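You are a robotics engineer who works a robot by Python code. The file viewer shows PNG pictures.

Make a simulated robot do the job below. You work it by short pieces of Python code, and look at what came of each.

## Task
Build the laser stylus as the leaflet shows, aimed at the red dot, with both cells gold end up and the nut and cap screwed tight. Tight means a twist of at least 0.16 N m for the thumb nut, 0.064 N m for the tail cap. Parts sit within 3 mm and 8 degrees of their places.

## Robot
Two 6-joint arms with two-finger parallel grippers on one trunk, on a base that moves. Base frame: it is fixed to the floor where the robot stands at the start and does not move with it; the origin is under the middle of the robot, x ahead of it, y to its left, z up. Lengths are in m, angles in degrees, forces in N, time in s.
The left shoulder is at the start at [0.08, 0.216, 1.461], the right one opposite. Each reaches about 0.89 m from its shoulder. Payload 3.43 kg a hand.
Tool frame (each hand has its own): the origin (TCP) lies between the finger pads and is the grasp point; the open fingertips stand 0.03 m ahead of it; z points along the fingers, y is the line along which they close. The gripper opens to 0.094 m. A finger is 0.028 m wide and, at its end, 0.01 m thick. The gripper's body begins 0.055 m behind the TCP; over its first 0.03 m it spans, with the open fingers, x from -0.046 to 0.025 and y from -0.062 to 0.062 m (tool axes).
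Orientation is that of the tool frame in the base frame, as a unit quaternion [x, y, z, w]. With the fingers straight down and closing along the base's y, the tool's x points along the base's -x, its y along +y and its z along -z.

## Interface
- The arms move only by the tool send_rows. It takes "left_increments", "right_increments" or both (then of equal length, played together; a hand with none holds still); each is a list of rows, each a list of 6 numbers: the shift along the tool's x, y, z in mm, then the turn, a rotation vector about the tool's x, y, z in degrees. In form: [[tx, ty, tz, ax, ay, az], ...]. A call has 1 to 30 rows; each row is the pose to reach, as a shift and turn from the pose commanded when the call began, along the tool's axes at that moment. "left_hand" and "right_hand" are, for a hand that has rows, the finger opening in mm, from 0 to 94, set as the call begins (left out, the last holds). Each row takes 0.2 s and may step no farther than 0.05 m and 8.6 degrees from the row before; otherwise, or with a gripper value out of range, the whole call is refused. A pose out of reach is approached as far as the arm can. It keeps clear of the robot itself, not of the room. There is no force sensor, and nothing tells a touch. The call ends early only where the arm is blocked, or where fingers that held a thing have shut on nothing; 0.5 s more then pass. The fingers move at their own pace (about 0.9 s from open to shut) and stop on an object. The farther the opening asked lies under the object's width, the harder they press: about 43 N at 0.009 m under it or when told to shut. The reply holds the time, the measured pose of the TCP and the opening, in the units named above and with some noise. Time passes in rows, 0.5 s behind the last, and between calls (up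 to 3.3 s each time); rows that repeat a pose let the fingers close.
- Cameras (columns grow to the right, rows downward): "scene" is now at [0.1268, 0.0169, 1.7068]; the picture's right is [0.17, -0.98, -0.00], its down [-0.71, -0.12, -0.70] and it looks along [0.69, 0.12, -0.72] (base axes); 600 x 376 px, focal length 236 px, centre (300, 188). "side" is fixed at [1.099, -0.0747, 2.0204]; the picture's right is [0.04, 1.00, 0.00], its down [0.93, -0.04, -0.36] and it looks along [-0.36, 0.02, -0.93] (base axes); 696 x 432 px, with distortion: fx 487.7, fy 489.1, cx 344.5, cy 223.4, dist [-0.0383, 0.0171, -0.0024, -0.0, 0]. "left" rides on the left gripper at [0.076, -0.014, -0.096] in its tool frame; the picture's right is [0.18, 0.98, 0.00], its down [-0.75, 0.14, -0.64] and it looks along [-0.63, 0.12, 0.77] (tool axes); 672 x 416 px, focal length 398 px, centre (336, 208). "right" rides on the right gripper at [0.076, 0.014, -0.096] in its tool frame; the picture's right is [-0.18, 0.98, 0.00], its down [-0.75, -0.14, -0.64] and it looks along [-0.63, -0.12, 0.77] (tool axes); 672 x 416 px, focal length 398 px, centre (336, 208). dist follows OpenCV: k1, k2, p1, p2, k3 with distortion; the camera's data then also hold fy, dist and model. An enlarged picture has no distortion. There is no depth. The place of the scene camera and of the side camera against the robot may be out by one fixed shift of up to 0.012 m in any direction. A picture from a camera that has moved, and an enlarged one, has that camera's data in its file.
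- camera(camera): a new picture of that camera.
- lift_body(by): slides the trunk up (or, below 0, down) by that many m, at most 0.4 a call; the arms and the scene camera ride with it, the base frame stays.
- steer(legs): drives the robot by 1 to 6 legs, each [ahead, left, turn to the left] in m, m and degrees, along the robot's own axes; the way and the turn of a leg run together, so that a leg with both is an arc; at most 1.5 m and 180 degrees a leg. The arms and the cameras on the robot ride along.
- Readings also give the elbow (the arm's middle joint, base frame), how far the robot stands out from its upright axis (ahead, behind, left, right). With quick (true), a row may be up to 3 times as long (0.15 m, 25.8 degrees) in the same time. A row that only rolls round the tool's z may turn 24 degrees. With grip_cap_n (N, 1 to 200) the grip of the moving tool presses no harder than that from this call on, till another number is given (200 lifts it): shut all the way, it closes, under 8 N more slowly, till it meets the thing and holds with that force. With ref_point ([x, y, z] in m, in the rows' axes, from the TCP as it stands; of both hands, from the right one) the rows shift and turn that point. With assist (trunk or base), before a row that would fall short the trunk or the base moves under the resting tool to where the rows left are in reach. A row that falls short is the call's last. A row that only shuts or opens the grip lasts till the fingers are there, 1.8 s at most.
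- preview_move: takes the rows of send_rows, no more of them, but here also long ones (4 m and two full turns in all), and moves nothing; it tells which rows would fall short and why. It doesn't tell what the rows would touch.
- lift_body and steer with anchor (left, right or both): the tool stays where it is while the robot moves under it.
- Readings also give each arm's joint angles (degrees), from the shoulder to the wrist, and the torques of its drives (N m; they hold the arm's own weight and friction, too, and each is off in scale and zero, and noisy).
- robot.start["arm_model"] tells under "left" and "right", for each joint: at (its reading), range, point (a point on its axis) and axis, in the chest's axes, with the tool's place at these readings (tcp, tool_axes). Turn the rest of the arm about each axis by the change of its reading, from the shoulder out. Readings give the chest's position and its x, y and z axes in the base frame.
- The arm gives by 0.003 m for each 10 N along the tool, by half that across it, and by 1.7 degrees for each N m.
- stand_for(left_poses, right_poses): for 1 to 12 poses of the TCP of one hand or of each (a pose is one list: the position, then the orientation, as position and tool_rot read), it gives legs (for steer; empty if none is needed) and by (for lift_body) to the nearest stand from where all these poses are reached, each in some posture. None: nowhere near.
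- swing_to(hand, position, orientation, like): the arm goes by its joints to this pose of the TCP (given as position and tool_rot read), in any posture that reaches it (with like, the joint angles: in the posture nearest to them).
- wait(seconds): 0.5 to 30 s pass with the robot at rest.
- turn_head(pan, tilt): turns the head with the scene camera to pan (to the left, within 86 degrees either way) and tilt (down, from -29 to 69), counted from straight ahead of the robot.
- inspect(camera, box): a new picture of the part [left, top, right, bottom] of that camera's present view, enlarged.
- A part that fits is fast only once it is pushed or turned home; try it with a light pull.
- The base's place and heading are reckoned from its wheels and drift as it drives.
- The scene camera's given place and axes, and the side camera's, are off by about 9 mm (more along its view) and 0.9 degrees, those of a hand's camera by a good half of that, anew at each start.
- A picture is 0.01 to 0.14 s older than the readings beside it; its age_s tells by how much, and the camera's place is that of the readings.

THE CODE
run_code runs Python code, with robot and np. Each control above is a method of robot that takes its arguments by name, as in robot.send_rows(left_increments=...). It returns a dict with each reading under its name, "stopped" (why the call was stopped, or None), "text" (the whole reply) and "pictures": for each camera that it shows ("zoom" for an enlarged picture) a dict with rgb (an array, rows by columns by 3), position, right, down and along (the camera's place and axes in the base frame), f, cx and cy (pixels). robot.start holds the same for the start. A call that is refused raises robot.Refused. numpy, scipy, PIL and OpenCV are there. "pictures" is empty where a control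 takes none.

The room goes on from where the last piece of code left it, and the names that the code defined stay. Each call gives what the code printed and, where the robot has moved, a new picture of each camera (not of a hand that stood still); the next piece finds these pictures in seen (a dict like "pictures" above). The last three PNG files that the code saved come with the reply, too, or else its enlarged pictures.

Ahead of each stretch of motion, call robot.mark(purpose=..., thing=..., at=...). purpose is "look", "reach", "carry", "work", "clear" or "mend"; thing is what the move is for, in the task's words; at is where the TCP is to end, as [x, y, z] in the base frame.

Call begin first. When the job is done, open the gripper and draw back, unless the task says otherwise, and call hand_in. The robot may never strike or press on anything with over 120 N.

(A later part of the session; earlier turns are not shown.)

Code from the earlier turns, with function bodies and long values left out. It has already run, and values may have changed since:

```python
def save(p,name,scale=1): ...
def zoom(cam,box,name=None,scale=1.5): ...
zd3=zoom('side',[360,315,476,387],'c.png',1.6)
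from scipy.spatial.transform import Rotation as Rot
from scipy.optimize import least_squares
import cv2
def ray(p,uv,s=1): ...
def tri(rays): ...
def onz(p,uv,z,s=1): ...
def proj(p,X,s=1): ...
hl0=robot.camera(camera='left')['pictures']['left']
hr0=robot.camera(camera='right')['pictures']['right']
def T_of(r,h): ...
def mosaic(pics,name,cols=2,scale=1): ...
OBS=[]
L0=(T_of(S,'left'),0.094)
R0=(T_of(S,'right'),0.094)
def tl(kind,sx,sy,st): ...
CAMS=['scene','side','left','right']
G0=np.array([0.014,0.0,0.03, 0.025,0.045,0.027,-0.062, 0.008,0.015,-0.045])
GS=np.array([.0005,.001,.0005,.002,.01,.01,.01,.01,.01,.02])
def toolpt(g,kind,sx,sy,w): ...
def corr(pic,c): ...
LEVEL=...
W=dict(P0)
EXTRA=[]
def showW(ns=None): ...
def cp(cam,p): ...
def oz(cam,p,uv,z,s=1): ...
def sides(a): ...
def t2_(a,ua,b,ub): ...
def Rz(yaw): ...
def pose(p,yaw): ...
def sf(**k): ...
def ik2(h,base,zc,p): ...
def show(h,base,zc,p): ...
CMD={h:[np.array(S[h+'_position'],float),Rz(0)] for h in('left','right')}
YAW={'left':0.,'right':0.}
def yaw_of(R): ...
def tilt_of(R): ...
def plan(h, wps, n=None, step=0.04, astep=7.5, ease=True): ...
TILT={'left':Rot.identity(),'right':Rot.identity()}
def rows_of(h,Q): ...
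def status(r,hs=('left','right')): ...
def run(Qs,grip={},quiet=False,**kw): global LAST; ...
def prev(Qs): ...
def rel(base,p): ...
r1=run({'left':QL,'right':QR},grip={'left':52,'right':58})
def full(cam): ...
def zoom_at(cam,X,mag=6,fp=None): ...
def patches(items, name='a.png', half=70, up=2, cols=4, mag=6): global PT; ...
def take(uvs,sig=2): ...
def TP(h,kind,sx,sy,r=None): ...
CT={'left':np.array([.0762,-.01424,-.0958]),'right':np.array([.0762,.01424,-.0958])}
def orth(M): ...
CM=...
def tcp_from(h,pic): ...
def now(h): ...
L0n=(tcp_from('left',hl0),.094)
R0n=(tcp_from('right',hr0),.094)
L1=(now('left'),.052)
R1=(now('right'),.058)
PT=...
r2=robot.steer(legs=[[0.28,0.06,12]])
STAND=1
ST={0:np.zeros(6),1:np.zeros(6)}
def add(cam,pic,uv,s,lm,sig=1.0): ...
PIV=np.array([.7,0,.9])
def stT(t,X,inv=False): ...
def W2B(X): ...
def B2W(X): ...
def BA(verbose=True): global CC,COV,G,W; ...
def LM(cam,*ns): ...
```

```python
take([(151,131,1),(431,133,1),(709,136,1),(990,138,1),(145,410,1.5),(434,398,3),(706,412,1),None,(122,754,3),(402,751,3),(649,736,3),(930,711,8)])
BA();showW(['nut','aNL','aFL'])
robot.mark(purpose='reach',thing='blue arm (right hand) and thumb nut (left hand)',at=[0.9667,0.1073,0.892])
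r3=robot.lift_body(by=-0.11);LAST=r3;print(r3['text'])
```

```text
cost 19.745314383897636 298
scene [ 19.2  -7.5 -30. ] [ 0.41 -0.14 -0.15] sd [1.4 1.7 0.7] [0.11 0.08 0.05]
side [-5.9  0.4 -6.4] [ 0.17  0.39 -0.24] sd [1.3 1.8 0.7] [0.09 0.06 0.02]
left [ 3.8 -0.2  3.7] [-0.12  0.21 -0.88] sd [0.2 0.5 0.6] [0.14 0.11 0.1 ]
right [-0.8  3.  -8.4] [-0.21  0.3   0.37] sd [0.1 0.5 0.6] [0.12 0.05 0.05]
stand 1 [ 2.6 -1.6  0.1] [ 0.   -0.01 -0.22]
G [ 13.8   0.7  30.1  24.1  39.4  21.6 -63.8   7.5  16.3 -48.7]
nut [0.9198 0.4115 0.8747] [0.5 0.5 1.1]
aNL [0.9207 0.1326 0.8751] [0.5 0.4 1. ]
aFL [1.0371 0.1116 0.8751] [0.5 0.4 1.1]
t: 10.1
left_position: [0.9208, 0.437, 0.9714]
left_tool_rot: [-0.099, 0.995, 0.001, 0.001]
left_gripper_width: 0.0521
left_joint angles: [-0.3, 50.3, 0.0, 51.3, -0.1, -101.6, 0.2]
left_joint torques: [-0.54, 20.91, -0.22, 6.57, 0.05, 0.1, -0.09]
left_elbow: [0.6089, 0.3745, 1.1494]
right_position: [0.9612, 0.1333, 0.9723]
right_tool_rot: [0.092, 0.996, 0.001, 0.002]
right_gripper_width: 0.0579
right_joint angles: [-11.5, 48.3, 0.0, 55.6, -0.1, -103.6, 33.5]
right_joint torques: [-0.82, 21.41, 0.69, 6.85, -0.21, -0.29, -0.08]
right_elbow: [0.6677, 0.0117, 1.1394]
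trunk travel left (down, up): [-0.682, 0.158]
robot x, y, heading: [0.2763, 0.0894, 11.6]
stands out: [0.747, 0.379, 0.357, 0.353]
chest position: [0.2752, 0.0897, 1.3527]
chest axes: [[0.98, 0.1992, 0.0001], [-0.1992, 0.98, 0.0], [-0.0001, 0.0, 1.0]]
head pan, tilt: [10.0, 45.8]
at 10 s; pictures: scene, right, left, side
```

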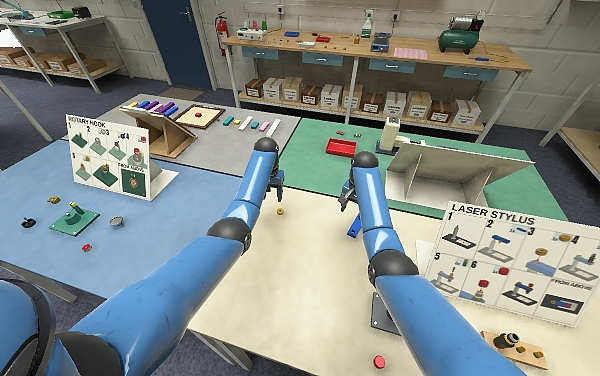

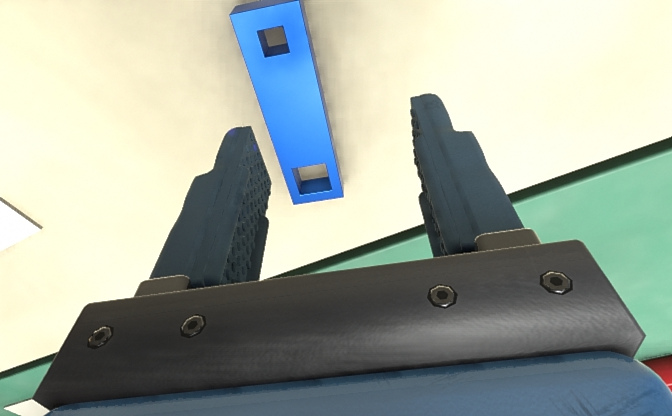

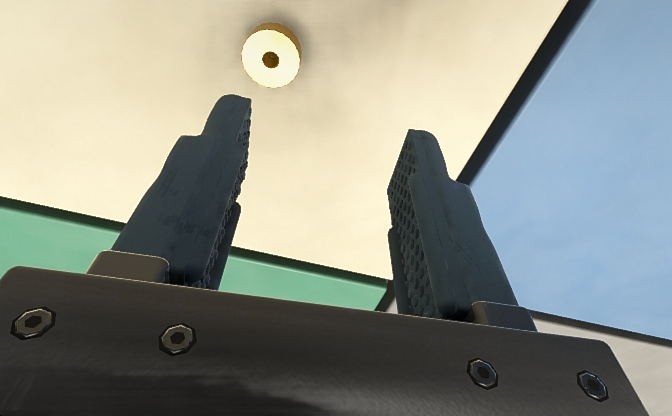

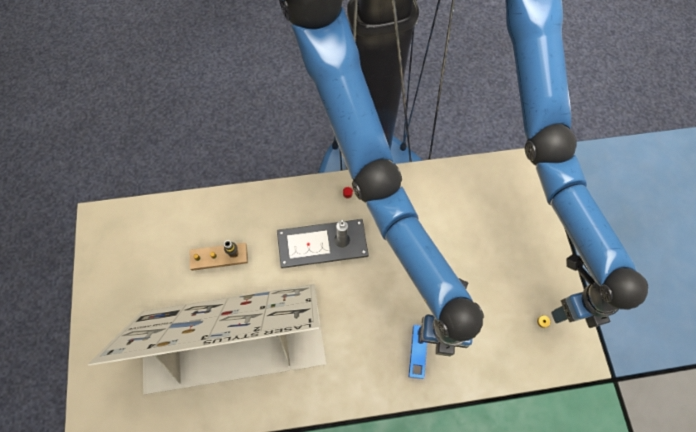

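```python
for h in('left','right'):
    p,R=now(h);print(h,p.round(4),yaw_of(R),tilt_of(R))
L2=(now('left'),.052);R2=(now('right'),.058)
def TP(cam,st,kind,sx,sy):
    (p,R),w=st;X=p+R.apply(toolpt(G,kind,sx,sy,w));return (cam,tl(kind,sx,sy,st),B2W(X) if cam=='side' else X)
patches(LM('right','aFL','aFR','aNL','aNR')+LM('left','nut')+LM('scene','nut','aNL','cap')+[TP('side',R2,'so',-1,-1),TP('side',R2,'so',-1,1),TP('side',L2,'so',-1,-1),TP('side',L2,'si',-1,-1)])
zn=zoom_at('left',W2B(W['nut']),4.5);save(zn,'b.png',1.6)
za_=zoom('right',[130,0,460,206],'c.png',2)
```

```text
left [0.9196 0.4365 0.9712] 11.53051745905226 [-0.00393093  0.22892603]
right [0.9604 0.1324 0.9734] -10.532547202449628 [ 0.20198054 -0.04871305]
at 10 s; pictures: a.png, b.png, c.png
```

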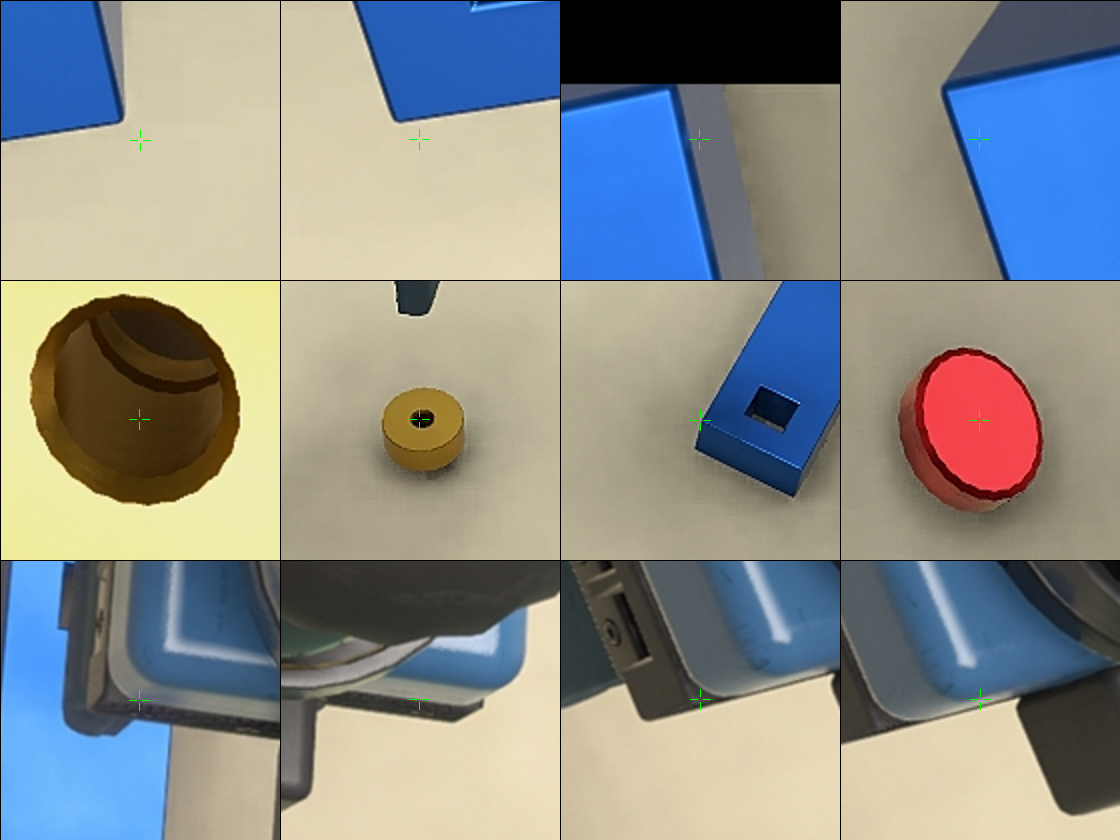

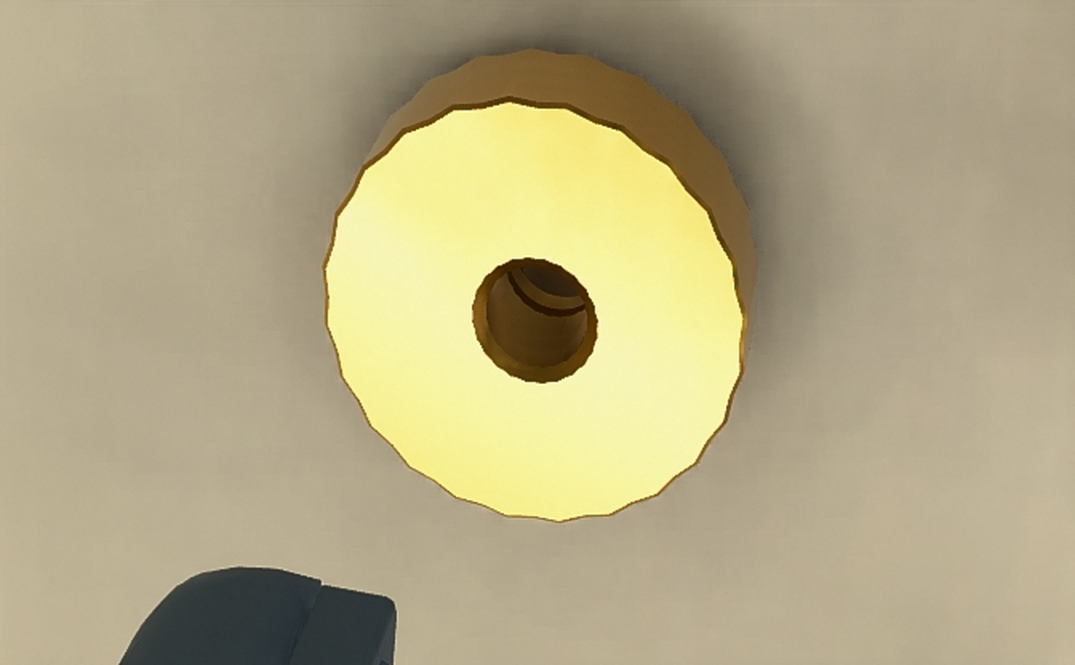

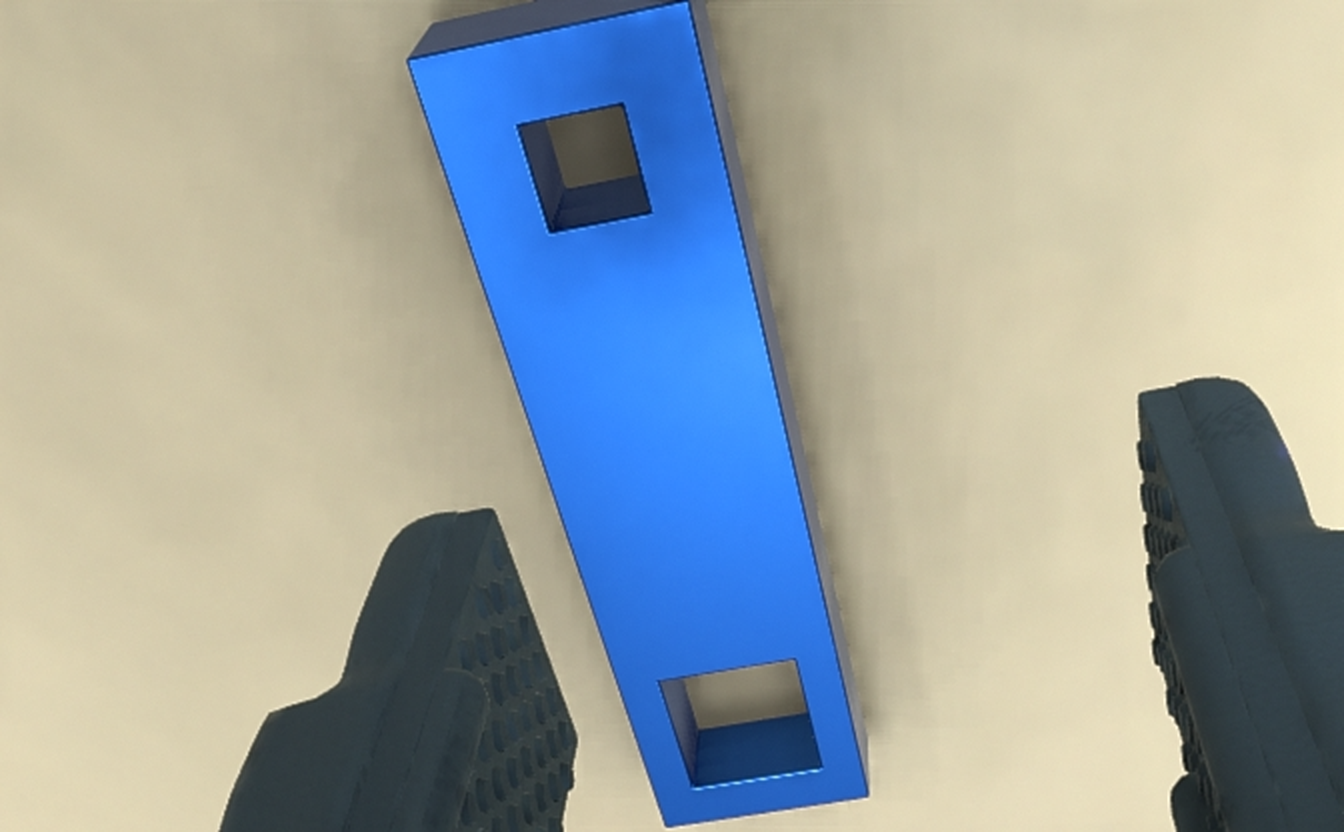

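```python
take([(124,121,2),(396,123,2),(676,85,2),(942,88,2),(135,400,2),(423,418,1),(700,422,1),(978,422,1.5)])
for n,u in (('h1',(516,125)),('h2',(625,102)),('h3',(652,214)),('h4',(549,235)),('H1',(657,681)),('H2',(797,657)),('H3',(824,771)),('H4',(691,790))):
    W[n]=B2W(oz('right',za_,u,.875,2));add('right',za_,u,2,n,1.5)
for n,u in zip(('h1','h2','h3','h4','H1','H2','H3','H4'),[(553,136),(607,143),(603,198),(548,190),(508,471),(598,483),(591,577),(500,564)]): add('side',zd3,u,1.6,n,1)
LEVEL[4]+=['h1','h2','h3','h4','H1','H2','H3','H4']
VN={}
def vkey(cam,pic): return (cam,)+tuple(np.round(pic['position'],4).tolist())
def BA(verbose=True):
    global CC,G,W,COV
    names=sorted({o[3] for o in OBS if isinstance(o[3],str)});ks=sorted({o[1]['stand'] for o in OBS}-{0})
    vk=[vkey(o[0],o[1]) if (o[0] in('left','right') and isinstance(o[3],str)) else (('tool',)+tuple(np.round(o[3][4][0][0],4).tolist()) if (o[0] in('scene','side') and not isinstance(o[3],str)) else None) for o in OBS]
    vs=sorted({v for v in vk if v})
    x0=np.r_[np.concatenate([CC[c][:6] for c in CAMS]),G,np.concatenate([W[n] for n in names]),np.concatenate([ST[k] for k in ks]),np.concatenate([VN.get(v,np.zeros(6)) for v in vs])];o2=34+3*len(names);o3=o2+6*len(ks)
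    def un(x): return {c:x[6*i:6*i+6] for i,c in enumerate(CAMS)},x[24:34],{n:x[34+3*i:37+3*i] for i,n in enumerate(names)},{0:np.zeros(6),**{k:x[o2+6*i:o2+6*i+6] for i,k in enumerate(ks)}},{v:x[o3+6*i:o3+6*i+6] for i,v in enumerate(vs)}
    Ms=[orth(np.array([o[1]['right'],o[1]['down'],o[1]['along']]).T) for o in OBS]
    Rt=[None if isinstance(o[3],str) else o[3][4][0][1].as_matrix() for o in OBS]
    def res(x):
        cc,g,w,st,vn=un(x);out=[];rm=lambda v:cv2.Rodrigues(v)[0];Rc={c:rm(cc[c][3:]) for c in CAMS};Rs={k:rm(st[k][3:]) for k in st};Rv={v:rm(vn[v][3:]) for v in vs}
        for (cam,pic,uv,lm,sig),M,R,v in zip(OBS,Ms,Rt,vk):
            k=pic['stand']
            if isinstance(lm,str):
                X=w[lm]
                if cam!='side': X=Rs[k]@(X-PIV)+PIV+st[k][:3]
                if v: X=Rv[v]@(X-pic['position'])+pic['position']+vn[v][:3]
            else:
                X=lm[4][0][0]+R@toolpt(g,lm[1],lm[2],lm[3],lm[4][1])
                if v: X=X+vn[v][:3]
                if cam=='side': X=Rs[k].T@(X-PIV-st[k][:3])+PIV
            q=Rc[cam].T@(M.T@(X-pic['position'])-cc[cam][:3])
            out+=[(pic['cx']+pic['f']*q[0]/q[2]-uv[0])/sig,(pic['cy']+pic['f']*q[1]/q[2]-uv[1])/sig]
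        for c in CAMS:
            s1,sr=(.012,np.radians(.9)) if c in('scene','side') else (.004,np.radians(.5))
            out+=list(cc[c][:3]/s1/[1,1,2])+list(cc[c][3:6]/sr)
        out+=list((g-G0)/GS)
        for k in ks: out+=list(st[k]/[.02,.02,.0007,.001,.001,.02])
        for v in vs: out+=list(vn[v]/[.0006,.0006,.0006,.0015,.0015,.0015])
        for L in LEVEL:
            L=[n for n in L if n in w];m=np.mean([w[n][2] for n in L]);out+=[(w[n][2]-m)/.0002 for n in L]
        for f in EXTRA: out+=list(f(w))
        return np.array(out)
    sol=least_squares(res,x0,x_scale=0.001,loss='soft_l1',f_scale=2,max_nfev=12)
    CC,G,w,st,vn=un(sol.x);W.update(w);ST.update(st);VN.update(vn)
    COV=un(np.sqrt(np.diag(np.linalg.inv(sol.jac.T@sol.jac))))
    if verbose:
        print('cost',sol.cost,len(sol.fun))
        for c in CAMS: print(c,(CC[c][:3]*1000).round(1),np.degrees(CC[c][3:6]).round(2),'sd',(COV[0][c][:3]*1000).round(1),np.degrees(COV[0][c][3:6]).round(2))
        for k in ks: print('stand',k,(ST[k][:3]*1000).round(1),np.degrees(ST[k][3:]).round(2))
        for v in vs: print(v,(vn[v][:3]*1000).round(1),np.degrees(vn[v][3:]).round(2))
        print('G',(G*1000).round(1))
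        for i,o in enumerate(OBS):
            e=sol.fun[2*i:2*i+2]
            if np.abs(e).max()>2: print('res',i,o[0],o[3] if isinstance(o[3],str) else o[3][:4],e.round(1))
def inview(h,X,pic=None):
    # world point -> place in the frame of this hand's present camera data
    pic=pic or full(h);v=VN.get(vkey(h,pic),np.zeros(6));X=W2B(X);return Rot.from_rotvec(v[3:]).apply(X-pic['position'])+pic['position']+v[:3]
BA();showW(['nut','aNL','aFL','stud','dot'])
hs=np.mean([W[n] for n in('h1','h2','h3','h4')],0);hb=np.mean([W[n] for n in('H1','H2','H3','H4')],0)
a_,b_=inview('right',hs),inview('right',hb);print(a_,b_,np.linalg.norm(b_-a_),np.degrees(np.arctan2(*(b_-a_)[1::-1])),sides(np.array([W[n] for n in('h1','h2','h3','h4')])),sides(np.array([W[n] for n in('H1','H2','H3','H4')])))
print(inview('left',W['nut']))
```

```text
cost 21.806563552977906 414
scene [ 19.   -7.3 -30. ] [ 0.41 -0.15 -0.17] sd [1.4 1.6 1. ] [0.1  0.08 0.06]
side [-5.2  0.5 -5.9] [ 0.18  0.36 -0.27] sd [1.5 2.3 1.1] [0.12 0.07 0.04]
left [ 3.7 -0.   4. ] [-0.04  0.23 -0.87] sd [0.2 0.5 0.7] [0.15 0.11 0.1 ]
right [-0.8  3.  -8. ] [-0.23  0.3   0.32] sd [0.2 0.5 0.7] [0.13 0.07 0.07]
stand 1 [ 2.2 -1.6  0.4] [ 0.   -0.01 -0.31]
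('left', 0.8466, 0.4072, 1.1758) [-0.2  0.3 -0.1] [0.03 0.02 0.01]
('left', 0.8478, 0.4069, 1.0669) [-0.5  0.  -0.2] [0.   0.03 0.  ]
('right', 0.4615, -0.6201, 1.1952) [ 0.2 -0.  -0.2] [-0.02  0.    0.01]
('right', 0.6153, -0.0522, 1.1776) [ 0.4 -0.3 -0. ] [-0.02 -0.01  0.  ]
('right', 0.8877, 0.1604, 1.0689) [-1.  -0.1  0.2] [-0.01  0.03 -0.02]
('right', 0.8887, 0.1597, 1.178) [0.4 0.1 0.2] [ 0.01 -0.05  0.01]
('tool', 0.4764, 0.254, 1.0001) [-0.4 -0.2 -0.1] [-0.  0.  0.]
('tool', 0.5377, -0.6343, 1.0994) [ 0.  -0.  -0.1] [-0. -0.  0.]
('tool', 0.6809, -0.0942, 1.0821) [-0.1  0.2  0. ] [-0.  0. -0.]
('tool', 0.7004, 0.2109, 1.0799) [0.  0.  0.2] [0. 0. 0.]
G [ 13.7   0.6  30.   24.   39.3  21.6 -63.7   7.5  16.3 -48.6]
nut [0.9194 0.4115 0.8748] [0.7 0.7 1.2]
aNL [0.9201 0.1329 0.875 ] [0.6 0.5 1. ]
aFL [1.0366 0.112  0.875 ] [0.7 0.5 1. ]
stud [ 0.6956 -0.0615  0.9992] [0.4 0.3 0.9]
dot [ 0.7039 -0.146   0.8718] [0.5 0.4 0.9]
[0.93433625 0.11050199 0.87571285] [1.01789803 0.09506971 0.87568656] 0.08497486899722716 -10.463545991910072 [13.4 13.3 13.4 13.2] [21.6 21.8 21.7 21.5]
[0.92317429 0.40872212 0.87501196]
at 10 s; pictures: none, as the robot has not moved
```

```python
def rebase(r_old,r_new):
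    def fr(r):
        a=np.array(r['chest axes'])[0];return np.array(r['chest position']),np.degrees(np.arctan2(a[1],a[0]))
    (p0,y0),(p1,y1)=fr(r_old),fr(r_new)
    for h in CMD:
        YAW[h]+=y1-y0;CMD[h]=[p1+Rot.from_euler('z',y1-y0,degrees=True).apply(CMD[h][0]-p0),TILT[h]*Rz(YAW[h])]
rebase(r1,r3);print({h:(CMD[h][0].round(4),YAW[h]) for h in CMD})
ua=(b_-a_)/np.linalg.norm(b_-a_);gR=a_+ua*.034;gR[2]=.8932;gL=inview('left',W['nut']);gL[2]=.894
QR=plan('right',[[gR[0],gR[1],.925,-10.46],list(gR)+[-10.46]],n=8);QL=plan('left',[[gL[0],gL[1],.925,YAW['left']],list(gL)+[YAW['left']]],n=8)
prev({'left':QL,'right':QR})
robot.mark(purpose='reach',thing='blue arm (right hand) and thumb nut (left hand)',at=[float(v) for v in gR])
r4=run({'left':QL,'right':QR})
def nowp():
    for h in('left','right'):
        p,R=now(h);print(h,'cam-tcp',p.round(4),'yaw %.2f'%yaw_of(R),tilt_of(R).round(2),'err',((p-CMD[h][0])*1000).round(1))
nowp()
patches(LM('right','h1','h2','h3','h4','aFL','aFR')+LM('left','nut')+LM('scene','nut'),half=100,up=1.5 and 1)
zn=zoom_at('left',W2B(W['nut']),2.2);save(zn,'b.png',1.6)
```

```text
{'left': (array([0.9181, 0.438 , 0.9716]), np.float64(11.489711549890368)), 'right': (array([0.9623, 0.133 , 0.9716]), np.float64(-10.610288450109634))}
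every row is in reach
t 12.1 stopped None base [0.2762, 0.0894, 11.6] chest [0.2756, 0.0897, 1.3526]
left [0.9255 0.4086 0.8924] yaw 11.36 tilt [0.1  0.13] err [ 2.3 -0.1 -1.6] w 0.0521 
   q [-3.0, 51.2, 0.0, 35.4, -0.1, -86.6, 3.0] tq [-0.04, 21.77, -0.22, 6.21, 0.06, 0.08, -0.11]
right [0.9665 0.1035 0.8931] yaw -10.56 tilt [0.24 0.09] err [-1.3 -0.8 -0.1] w 0.0579 
   q [-8.6, 46.4, 0.0, 45.0, -0.1, -91.2, 30.7] tq [-0.57, 21.55, 1.69, 7.35, -0.19, -0.49, -0.1]
left cam-tcp [0.9259 0.4084 0.893 ] yaw 11.41 [-0.07  0.14] err [ 2.7 -0.3 -1. ]
right cam-tcp [0.9671 0.102  0.8931] yaw -10.58 [ 0.18 -0.18] err [-0.7 -2.3 -0.1]
at 12 s; pictures: scene, right, left, side, a.png, b.png
```

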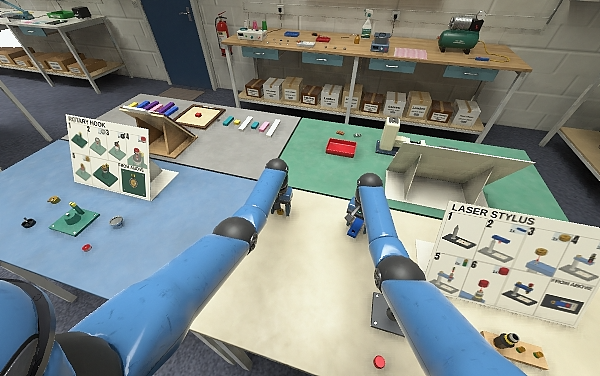

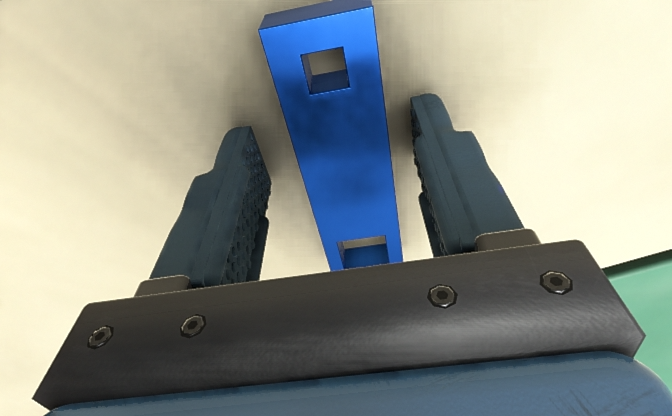

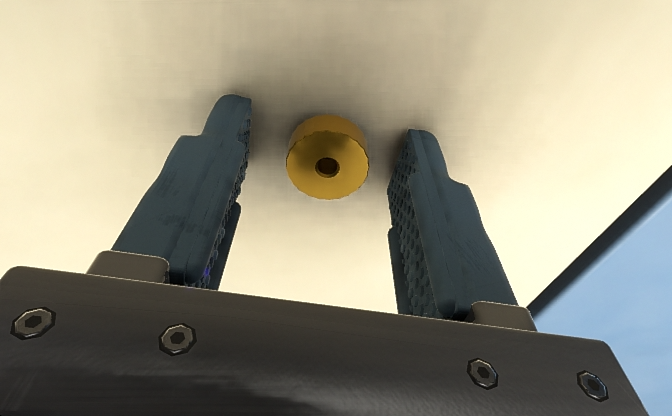

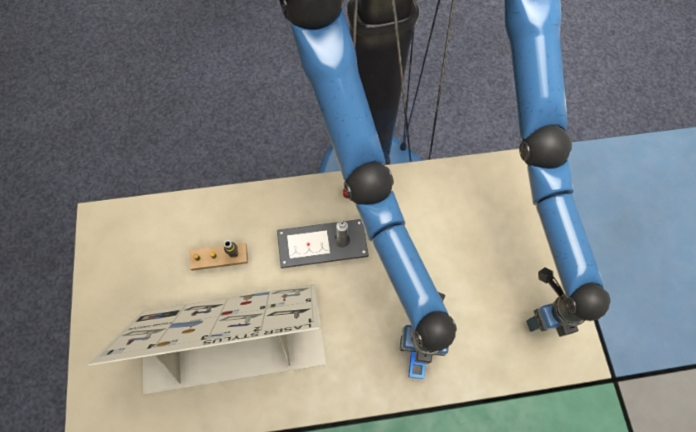

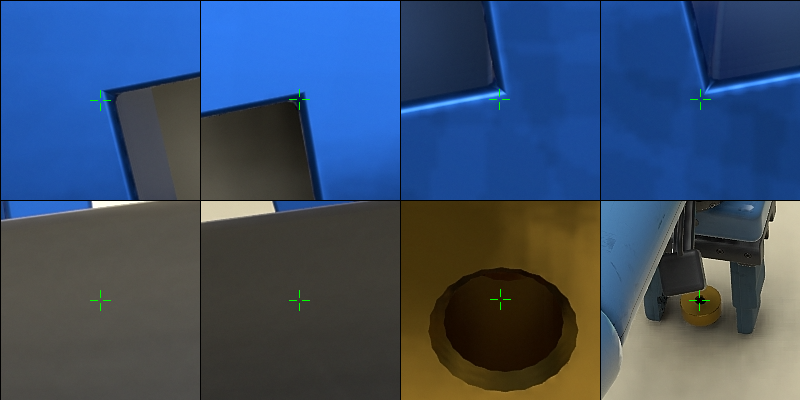

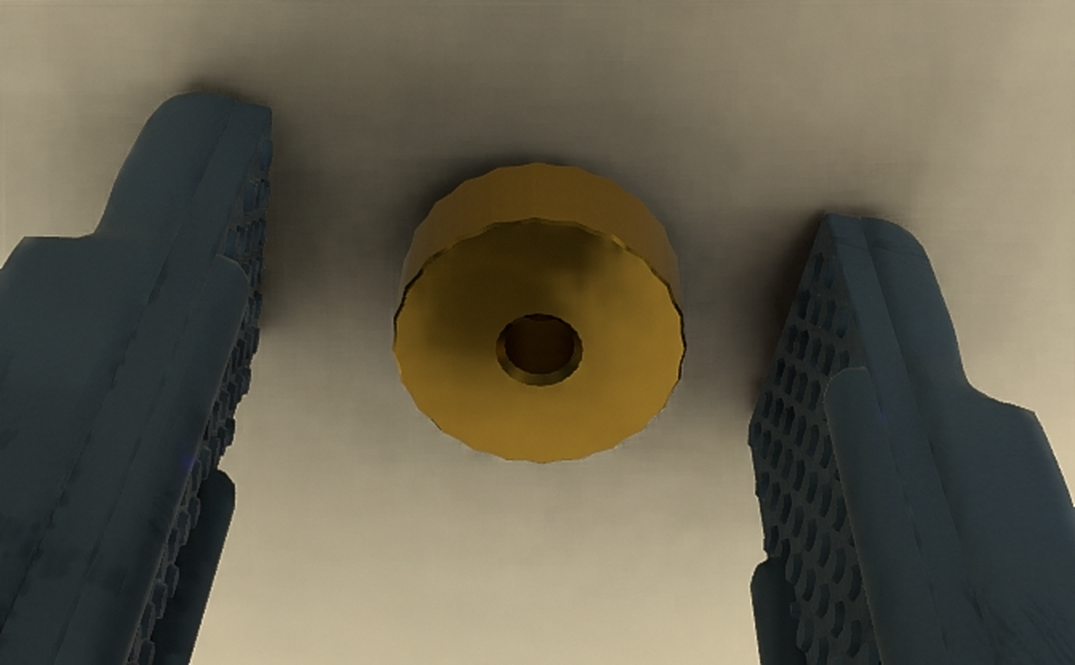

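```python
take([(103,92,3),(304,91,3),(506,94,3),(706,94,3),None,None,(503.5,329,2),(701.5,300,1)])
def tcam(h,pic):
    q={k:v for k,v in pic.items()};q['position']=CT[h];q['right'],q['down'],q['along']=CM[h].T;return corr(q,CC[h])
def fitcirc(pc,uvs,s,z):
    P=np.array([onz(pc,u,z,s)[:2] for u in uvs]);sol=least_squares(lambda x:np.linalg.norm(P-x[:2],axis=1)-x[2],np.r_[P.mean(0),.01]);return sol.x,np.abs(sol.fun).max()
pts=[(393,346),(397,317),(411,288),(537,217),(571,219),(682,311),(686,343),(679,391),(637,437),(572,461),(541,464),(478,453),(421,413)]
for z in(.016,.017,.018,.019): x,e=fitcirc(tcam('left',zn),pts,1.6,z);print(z,(x*1000).round(2),e,onz(tcam('left',zn),(539.5,349.5),z,1.6)*1000)
BA()
for h,X in(('left',W['nut']),('right',np.mean([W[n] for n in('h1','h2','h3','h4')],0)),('right',np.mean([W[n] for n in('H1','H2','H3','H4')],0))):
    p,R=now(h);print(h,R.inv().apply(inview(h,X)-p)*1000)
z=zoom_at('scene',W2B(W['nut']),9);save(z,'a.png',2)
```

```text
0.016 [ 1.37  1.17 13.74] 0.0003150906918877351 [ 1.36441838  1.01823574 16.        ]
0.017 [ 0.7   1.27 13.87] 0.00031798875340236475 [ 0.69269573  1.12063685 17.        ]
0.018 [ 0.03  1.37 13.99] 0.00032088681491294554 [ 0.02097307  1.22303796 18.        ]
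0.019 [-0.64  1.48 14.12] 0.00032378484867404654 [-0.65074959  1.32543907 19.        ]
cost 25.326736750927815 438
scene [ 18.8  -7.2 -30.2] [ 0.42 -0.15 -0.17] sd [1.4 1.6 1. ] [0.09 0.08 0.06]
side [-4.9  0.3 -6.1] [ 0.17  0.36 -0.28] sd [1.5 2.3 1.1] [0.12 0.07 0.04]
left [ 3.7 -0.1  4. ] [-0.05  0.24 -0.88] sd [0.2 0.5 0.7] [0.15 0.11 0.1 ]
right [-0.8  2.9 -8. ] [-0.25  0.31  0.33] sd [0.2 0.5 0.7] [0.12 0.07 0.07]
stand 1 [ 2.  -1.6  0.4] [ 0.   -0.01 -0.34]
('left', 0.8466, 0.4072, 1.1758) [-0.3  0.3 -0.1] [0.02 0.04 0.01]
('left', 0.8478, 0.4069, 1.0669) [-0.7 -0.  -0.2] [-0.    0.05 -0.  ]
('left', 0.8541, 0.3791, 0.9888) [0.7 0.5 0.6] [ 0.02 -0.04  0.  ]
('right', 0.4615, -0.6201, 1.1952) [ 0.1 -0.  -0.2] [-0.02  0.    0.01]
('right', 0.6153, -0.0522, 1.1776) [ 0.3 -0.5 -0.1] [-0.03 -0.01 -0.  ]
('right', 0.8877, 0.1604, 1.0689) [-1.  -0.2  0.2] [-0.02  0.04 -0.02]
('right', 0.8887, 0.1597, 1.178) [0.4 0.1 0.2] [ 0.   -0.05  0.01]
('right', 0.8945, 0.1303, 0.9886) [-0.3  0.2 -0.1] [0.01 0.01 0.  ]
('tool', 0.4764, 0.254, 1.0001) [-0.3  0.  -0. ] [ 0.  0. -0.]
('tool', 0.5377, -0.6343, 1.0994) [ 0.1 -0.  -0.2] [ 0. -0.  0.]
('tool', 0.6809, -0.0942, 1.0821) [-0.1  0.3  0. ] [-0. -0. -0.]
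('tool', 0.7004, 0.2109, 1.0799) [0.  0.2 0.3] [0. 0. 0.]
G [ 13.7   0.6  30.1  24.   39.3  21.6 -63.6   7.5  16.3 -48.5]
left [ 0.94983369  1.07487028 16.73304023]
right [33.04890471  3.0556225  17.50957853]
right [-51.94554231   3.23880189  17.82550435]
at 12 s; pictures: a.png
```

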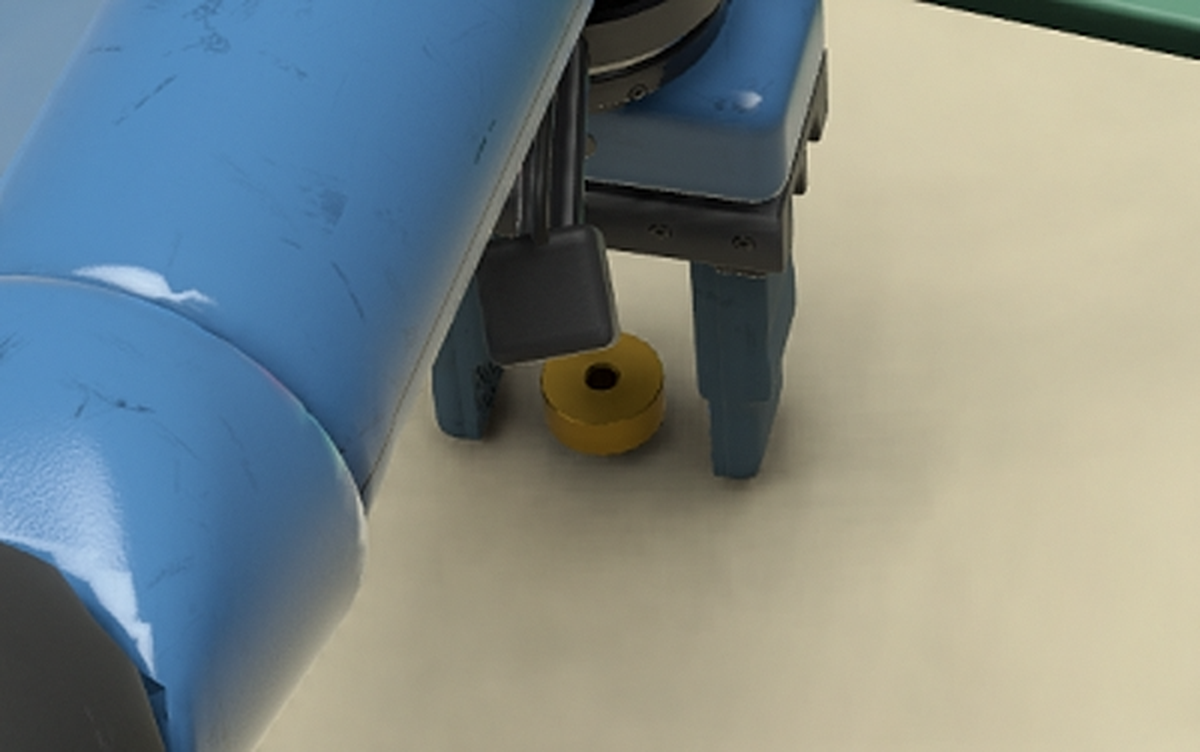

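```python
pc=tcam('left',zn)
for z in(.027,.029,.031,.033): X=onz(pc,(537,162),z,1.6);print(z,np.linalg.norm(X[:2]-[.0007,.0012])*1000)
za2=zoom('right',[220,0,420,124],'a.png',2)
zt=zoom_at('left',now('left')[0]+[0,0,-.02],4.5)
im=zt['rgb'].astype(float);save({'rgb':np.clip(255*(im/255)**.55,0,255)},'b.png',2)
```

```text
0.027 14.278212119082951
0.029 13.273311591184703
0.031 12.26909450595266
0.033 11.265743629050212
at 12 s; pictures: a.png, b.png
```

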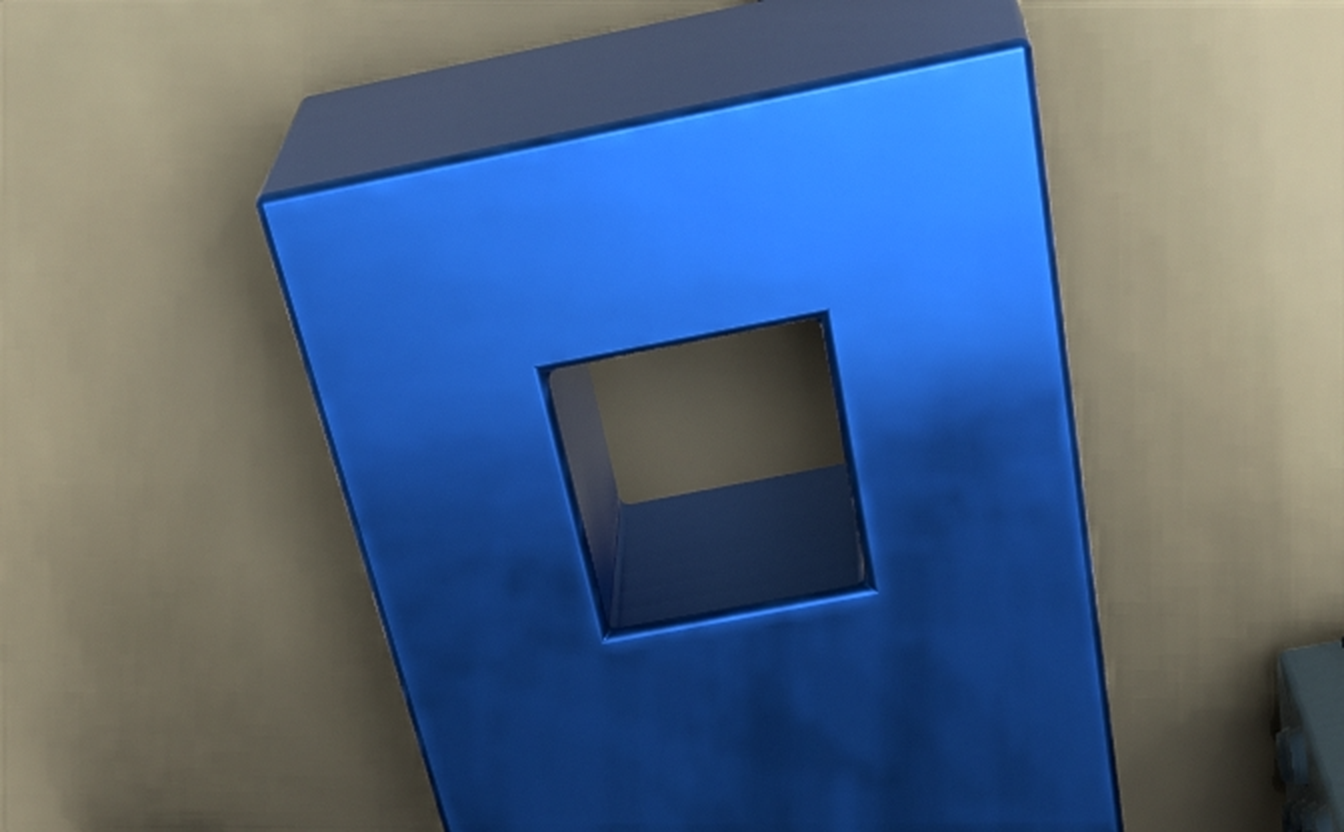

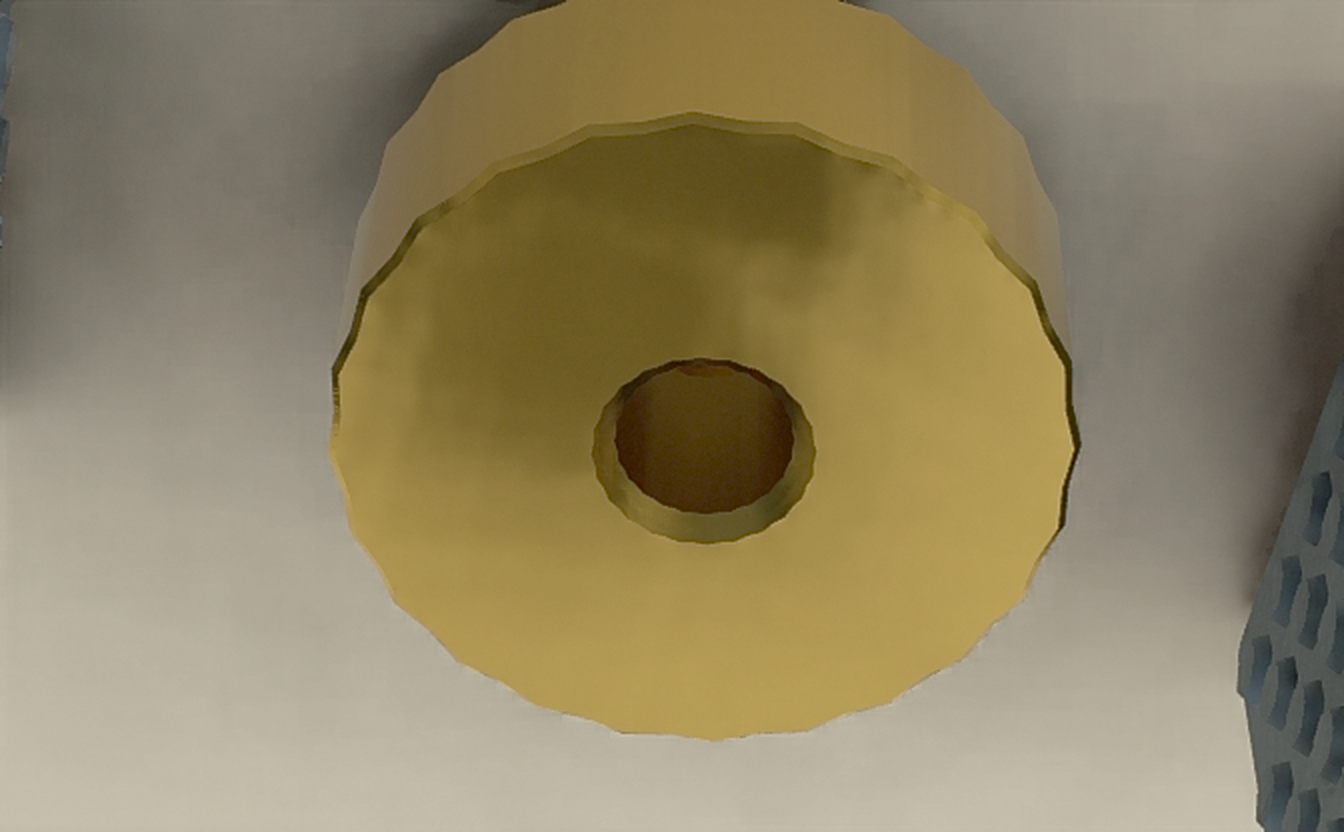

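```python
def shift(h,d,dyaw=0,n=2,tool=False):
    d=np.array(d,float)/1000
    if tool: d=CMD[h][1].apply(d)
    return plan(h,[list(CMD[h][0]+d)+[YAW[h]+dyaw]],n=n)
robot.mark(purpose='reach',thing='blue arm (right hand) and thumb nut (left hand)',at=[float(v) for v in gR])
r5=run({'left':shift('left',[.7,1.1,-1.5],tool=True,n=1),'right':shift('right',[0,3.1,0],tool=True,n=1)},grip={'left':0,'right':0},grip_cap_n=25);nowp()
```

```text
t 13.8 stopped None base [0.2762, 0.0894, 11.6] chest [0.2756, 0.0898, 1.3526]
left [0.9241 0.4091 0.8928] yaw 11.36 tilt [-0.01  0.11] err [ 1.8 -0.6 -2.7] w 0.0264 
   q [-2.9, 51.0, 0.0, 36.1, -0.1, -87.2, 2.9] tq [-0.43, 21.24, -0.09, 6.05, -0.01, 0.06, -0.06]
right [0.9675 0.1058 0.8934] yaw -10.55 tilt [ 0.11 -0.01] err [-0.8 -1.6  0.2] w 0.0335 
   q [-9.0, 46.9, 0.0, 44.1, -0.1, -90.9, 31.0] tq [-0.2, 22.16, 1.04, 7.08, 0.08, -0.4, -0.12]
left cam-tcp [0.9248 0.408  0.8946] yaw 11.45 [-0.01 -0.  ] err [ 2.6 -1.7 -0.9]
right cam-tcp [0.9664 0.106  0.8939] yaw -10.61 [-0.01 -0.07] err [-2.  -1.4  0.7]
at 14 s; pictures: scene, right, left, side
```

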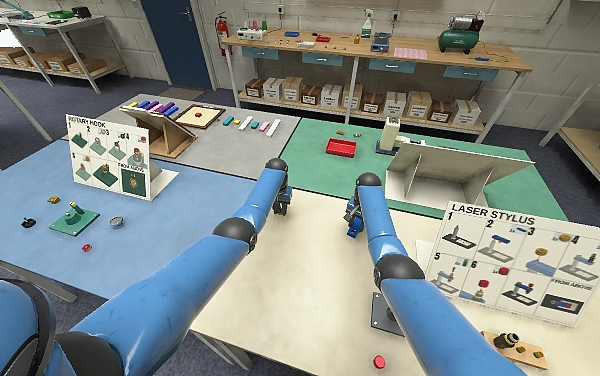

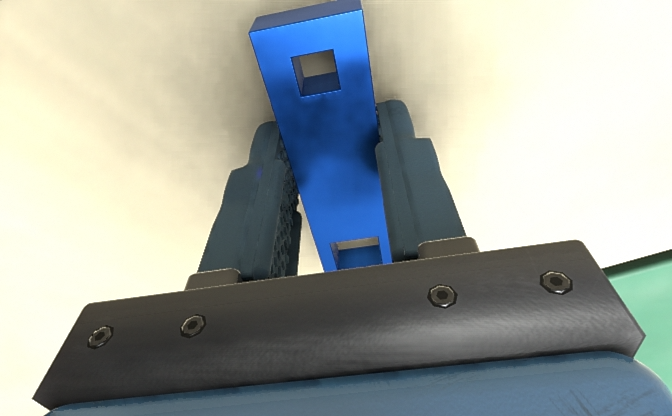

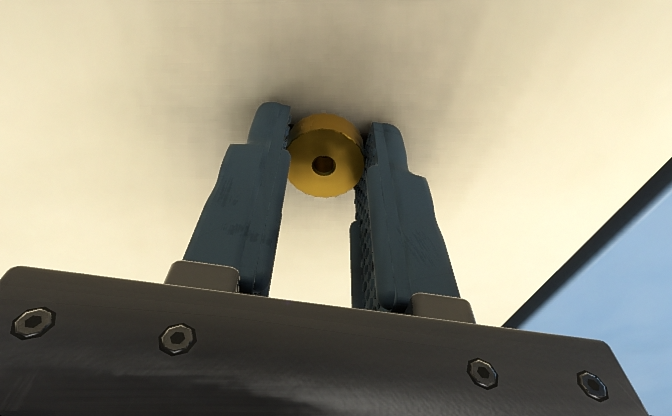

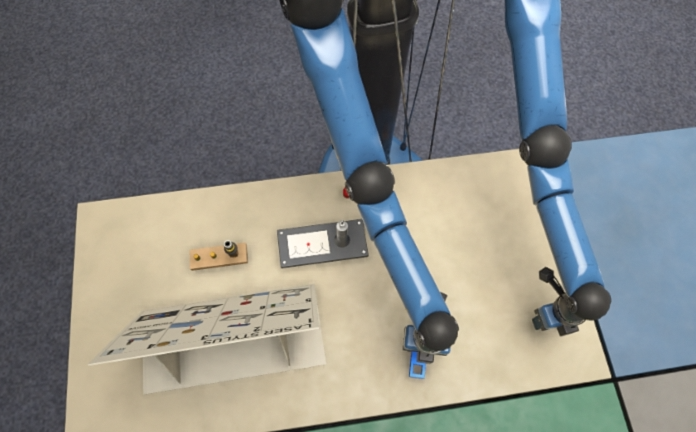

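```python
robot.mark(purpose='carry',thing='blue arm to the post (thumb nut rides along in the left hand)',at=[0.699,-0.095,1.002])
r6=robot.lift_body(by=0.113);LAST=r6;rebase(r5,r6);status(r6)
def wrel(p):
    a=np.array(LAST['chest axes'])[0];hd=np.degrees(np.arctan2(a[1],a[0]));return list(np.array(LAST['chest position'][:2])+Rot.from_euler('z',hd,degrees=True).apply([p[0],p[1],0])[:2])+[p[2],p[3]+hd]
QR=plan('right',[wrel([.609,.015,1.062,-84.2])]);QL=plan('left',[wrel([.62,.30,1.062,62])],n=len(QR));print(len(QR))
pv=robot.preview_move(left_increments=rows_of('left',QL),right_increments=rows_of('right',QR))['text'];print(pv)
if 'every row' in pv: r7=run({'left':QL,'right':QR});nowp()
```

```text
t 15.6 stopped the held thing left the tool; the commanded pose is now the measured one base [0.2763, 0.0894, 11.6] chest [0.278, 0.0895, 1.4359]
left [0.9247 0.4094 0.9855] yaw 11.36 tilt [-0.23 -0.02] err [0.  0.  6.7] w 0.0102 
   q [-3.0, 50.7, 0.0, 38.0, -0.1, -88.8, 2.9] tq [-0.16, 21.53, -0.19, 6.89, -0.02, 0.05, -0.1]
right [0.9676 0.106  0.9844] yaw -10.55 tilt [-0.01 -0.11] err [-3.1 -1.1  7.9] w 0.0335 
   q [-8.9, 46.6, 0.0, 45.8, -0.1, -92.4, 31.0] tq [-0.88, 22.79, 1.6, 7.63, -0.25, -0.41, -0.07]
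12
left hand would fall short: row 12 (row 12: joint 5 at its end (1 is at the shoulder); short by 0.005 m and 1.0 degrees; the last pose is in reach with the trunk moved by 0.05 m; with assist the robot looks for a place from which the rows are in reach)
at 16 s; pictures: scene, right, left, side
```

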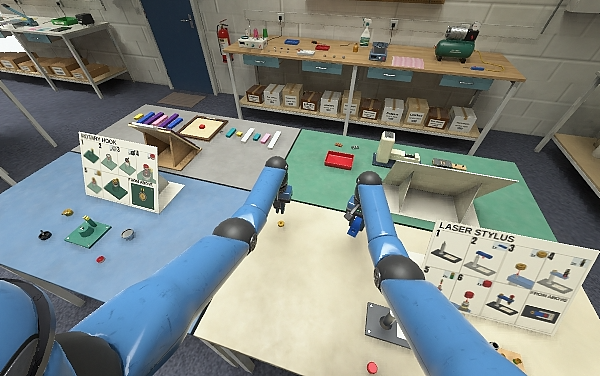

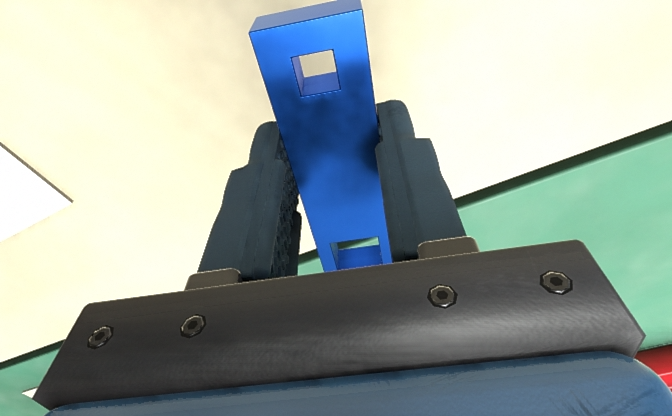

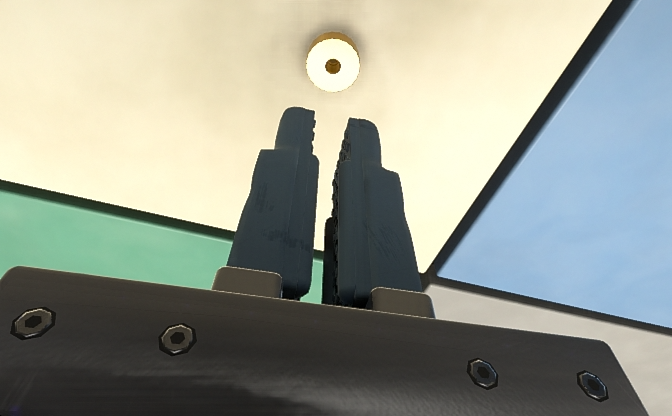

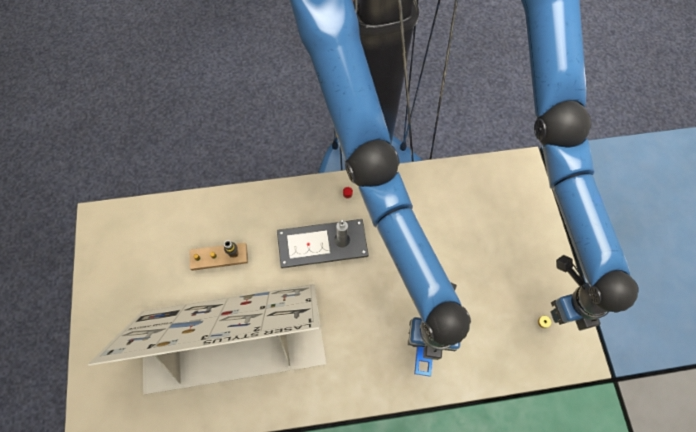

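```python
print(r6['text']);nowp()
zf=zoom('left',[230,20,430,144],'a.png',2)
zg=zoom('left',[180,90,500,310],'b.png',1.6)
zh=zoom('side',[486,285,602,357],'c.png',1.6)
print(robot.preview_move(left_increments=[[0,0,1,0,0,0]]))
```

```text
t: 15.6
left_position: [0.9247, 0.4094, 0.9855]
left_tool_rot: [-0.099, 0.995, 0.0, -0.002]
left_gripper_width: 0.0102
left_joint angles: [-3.0, 50.7, 0.0, 38.0, -0.1, -88.8, 2.9]
left_joint torques: [-0.16, 21.53, -0.19, 6.89, -0.02, 0.05, -0.1]
left_elbow: [0.6116, 0.3633, 1.2355]
right_position: [0.9676, 0.106, 0.9844]
right_tool_rot: [0.092, 0.996, -0.001, 0.0]
right_gripper_width: 0.0335
right_joint angles: [-8.9, 46.6, 0.0, 45.8, -0.1, -92.4, 31.0]
right_joint torques: [-0.88, 22.79, 1.6, 7.63, -0.25, -0.41, -0.07]
right_elbow: [0.6697, -0.0047, 1.2149]
trunk travel left (down, up): [-0.767, 0.073]
robot x, y, heading: [0.2763, 0.0894, 11.6]
stands out: [0.747, 0.379, 0.357, 0.353]
chest position: [0.278, 0.0895, 1.4359]
chest axes: [[0.98, 0.1992, -0.0016], [-0.1992, 0.98, 0.0], [0.0015, 0.0003, 1.0]]
head pan, tilt: [10.0, 45.8]
stopped: the held thing left the tool; the commanded pose is now the measured one
left cam-tcp [0.925  0.4085 0.9852] yaw 11.44 [-0.2  -0.03] err [ 0.4 -0.9  6.4]
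right cam-tcp [0.9663 0.1049 0.986 ] yaw -10.63 [ 0.02 -0.22] err [-4.4 -2.2  9.5]
{'stopped': None, 'text': 'every row is in reach', 'every row is in reach': '', 'pictures': {}}
at 16 s; pictures: scene, left, side, a.png, b.png, c.png
```

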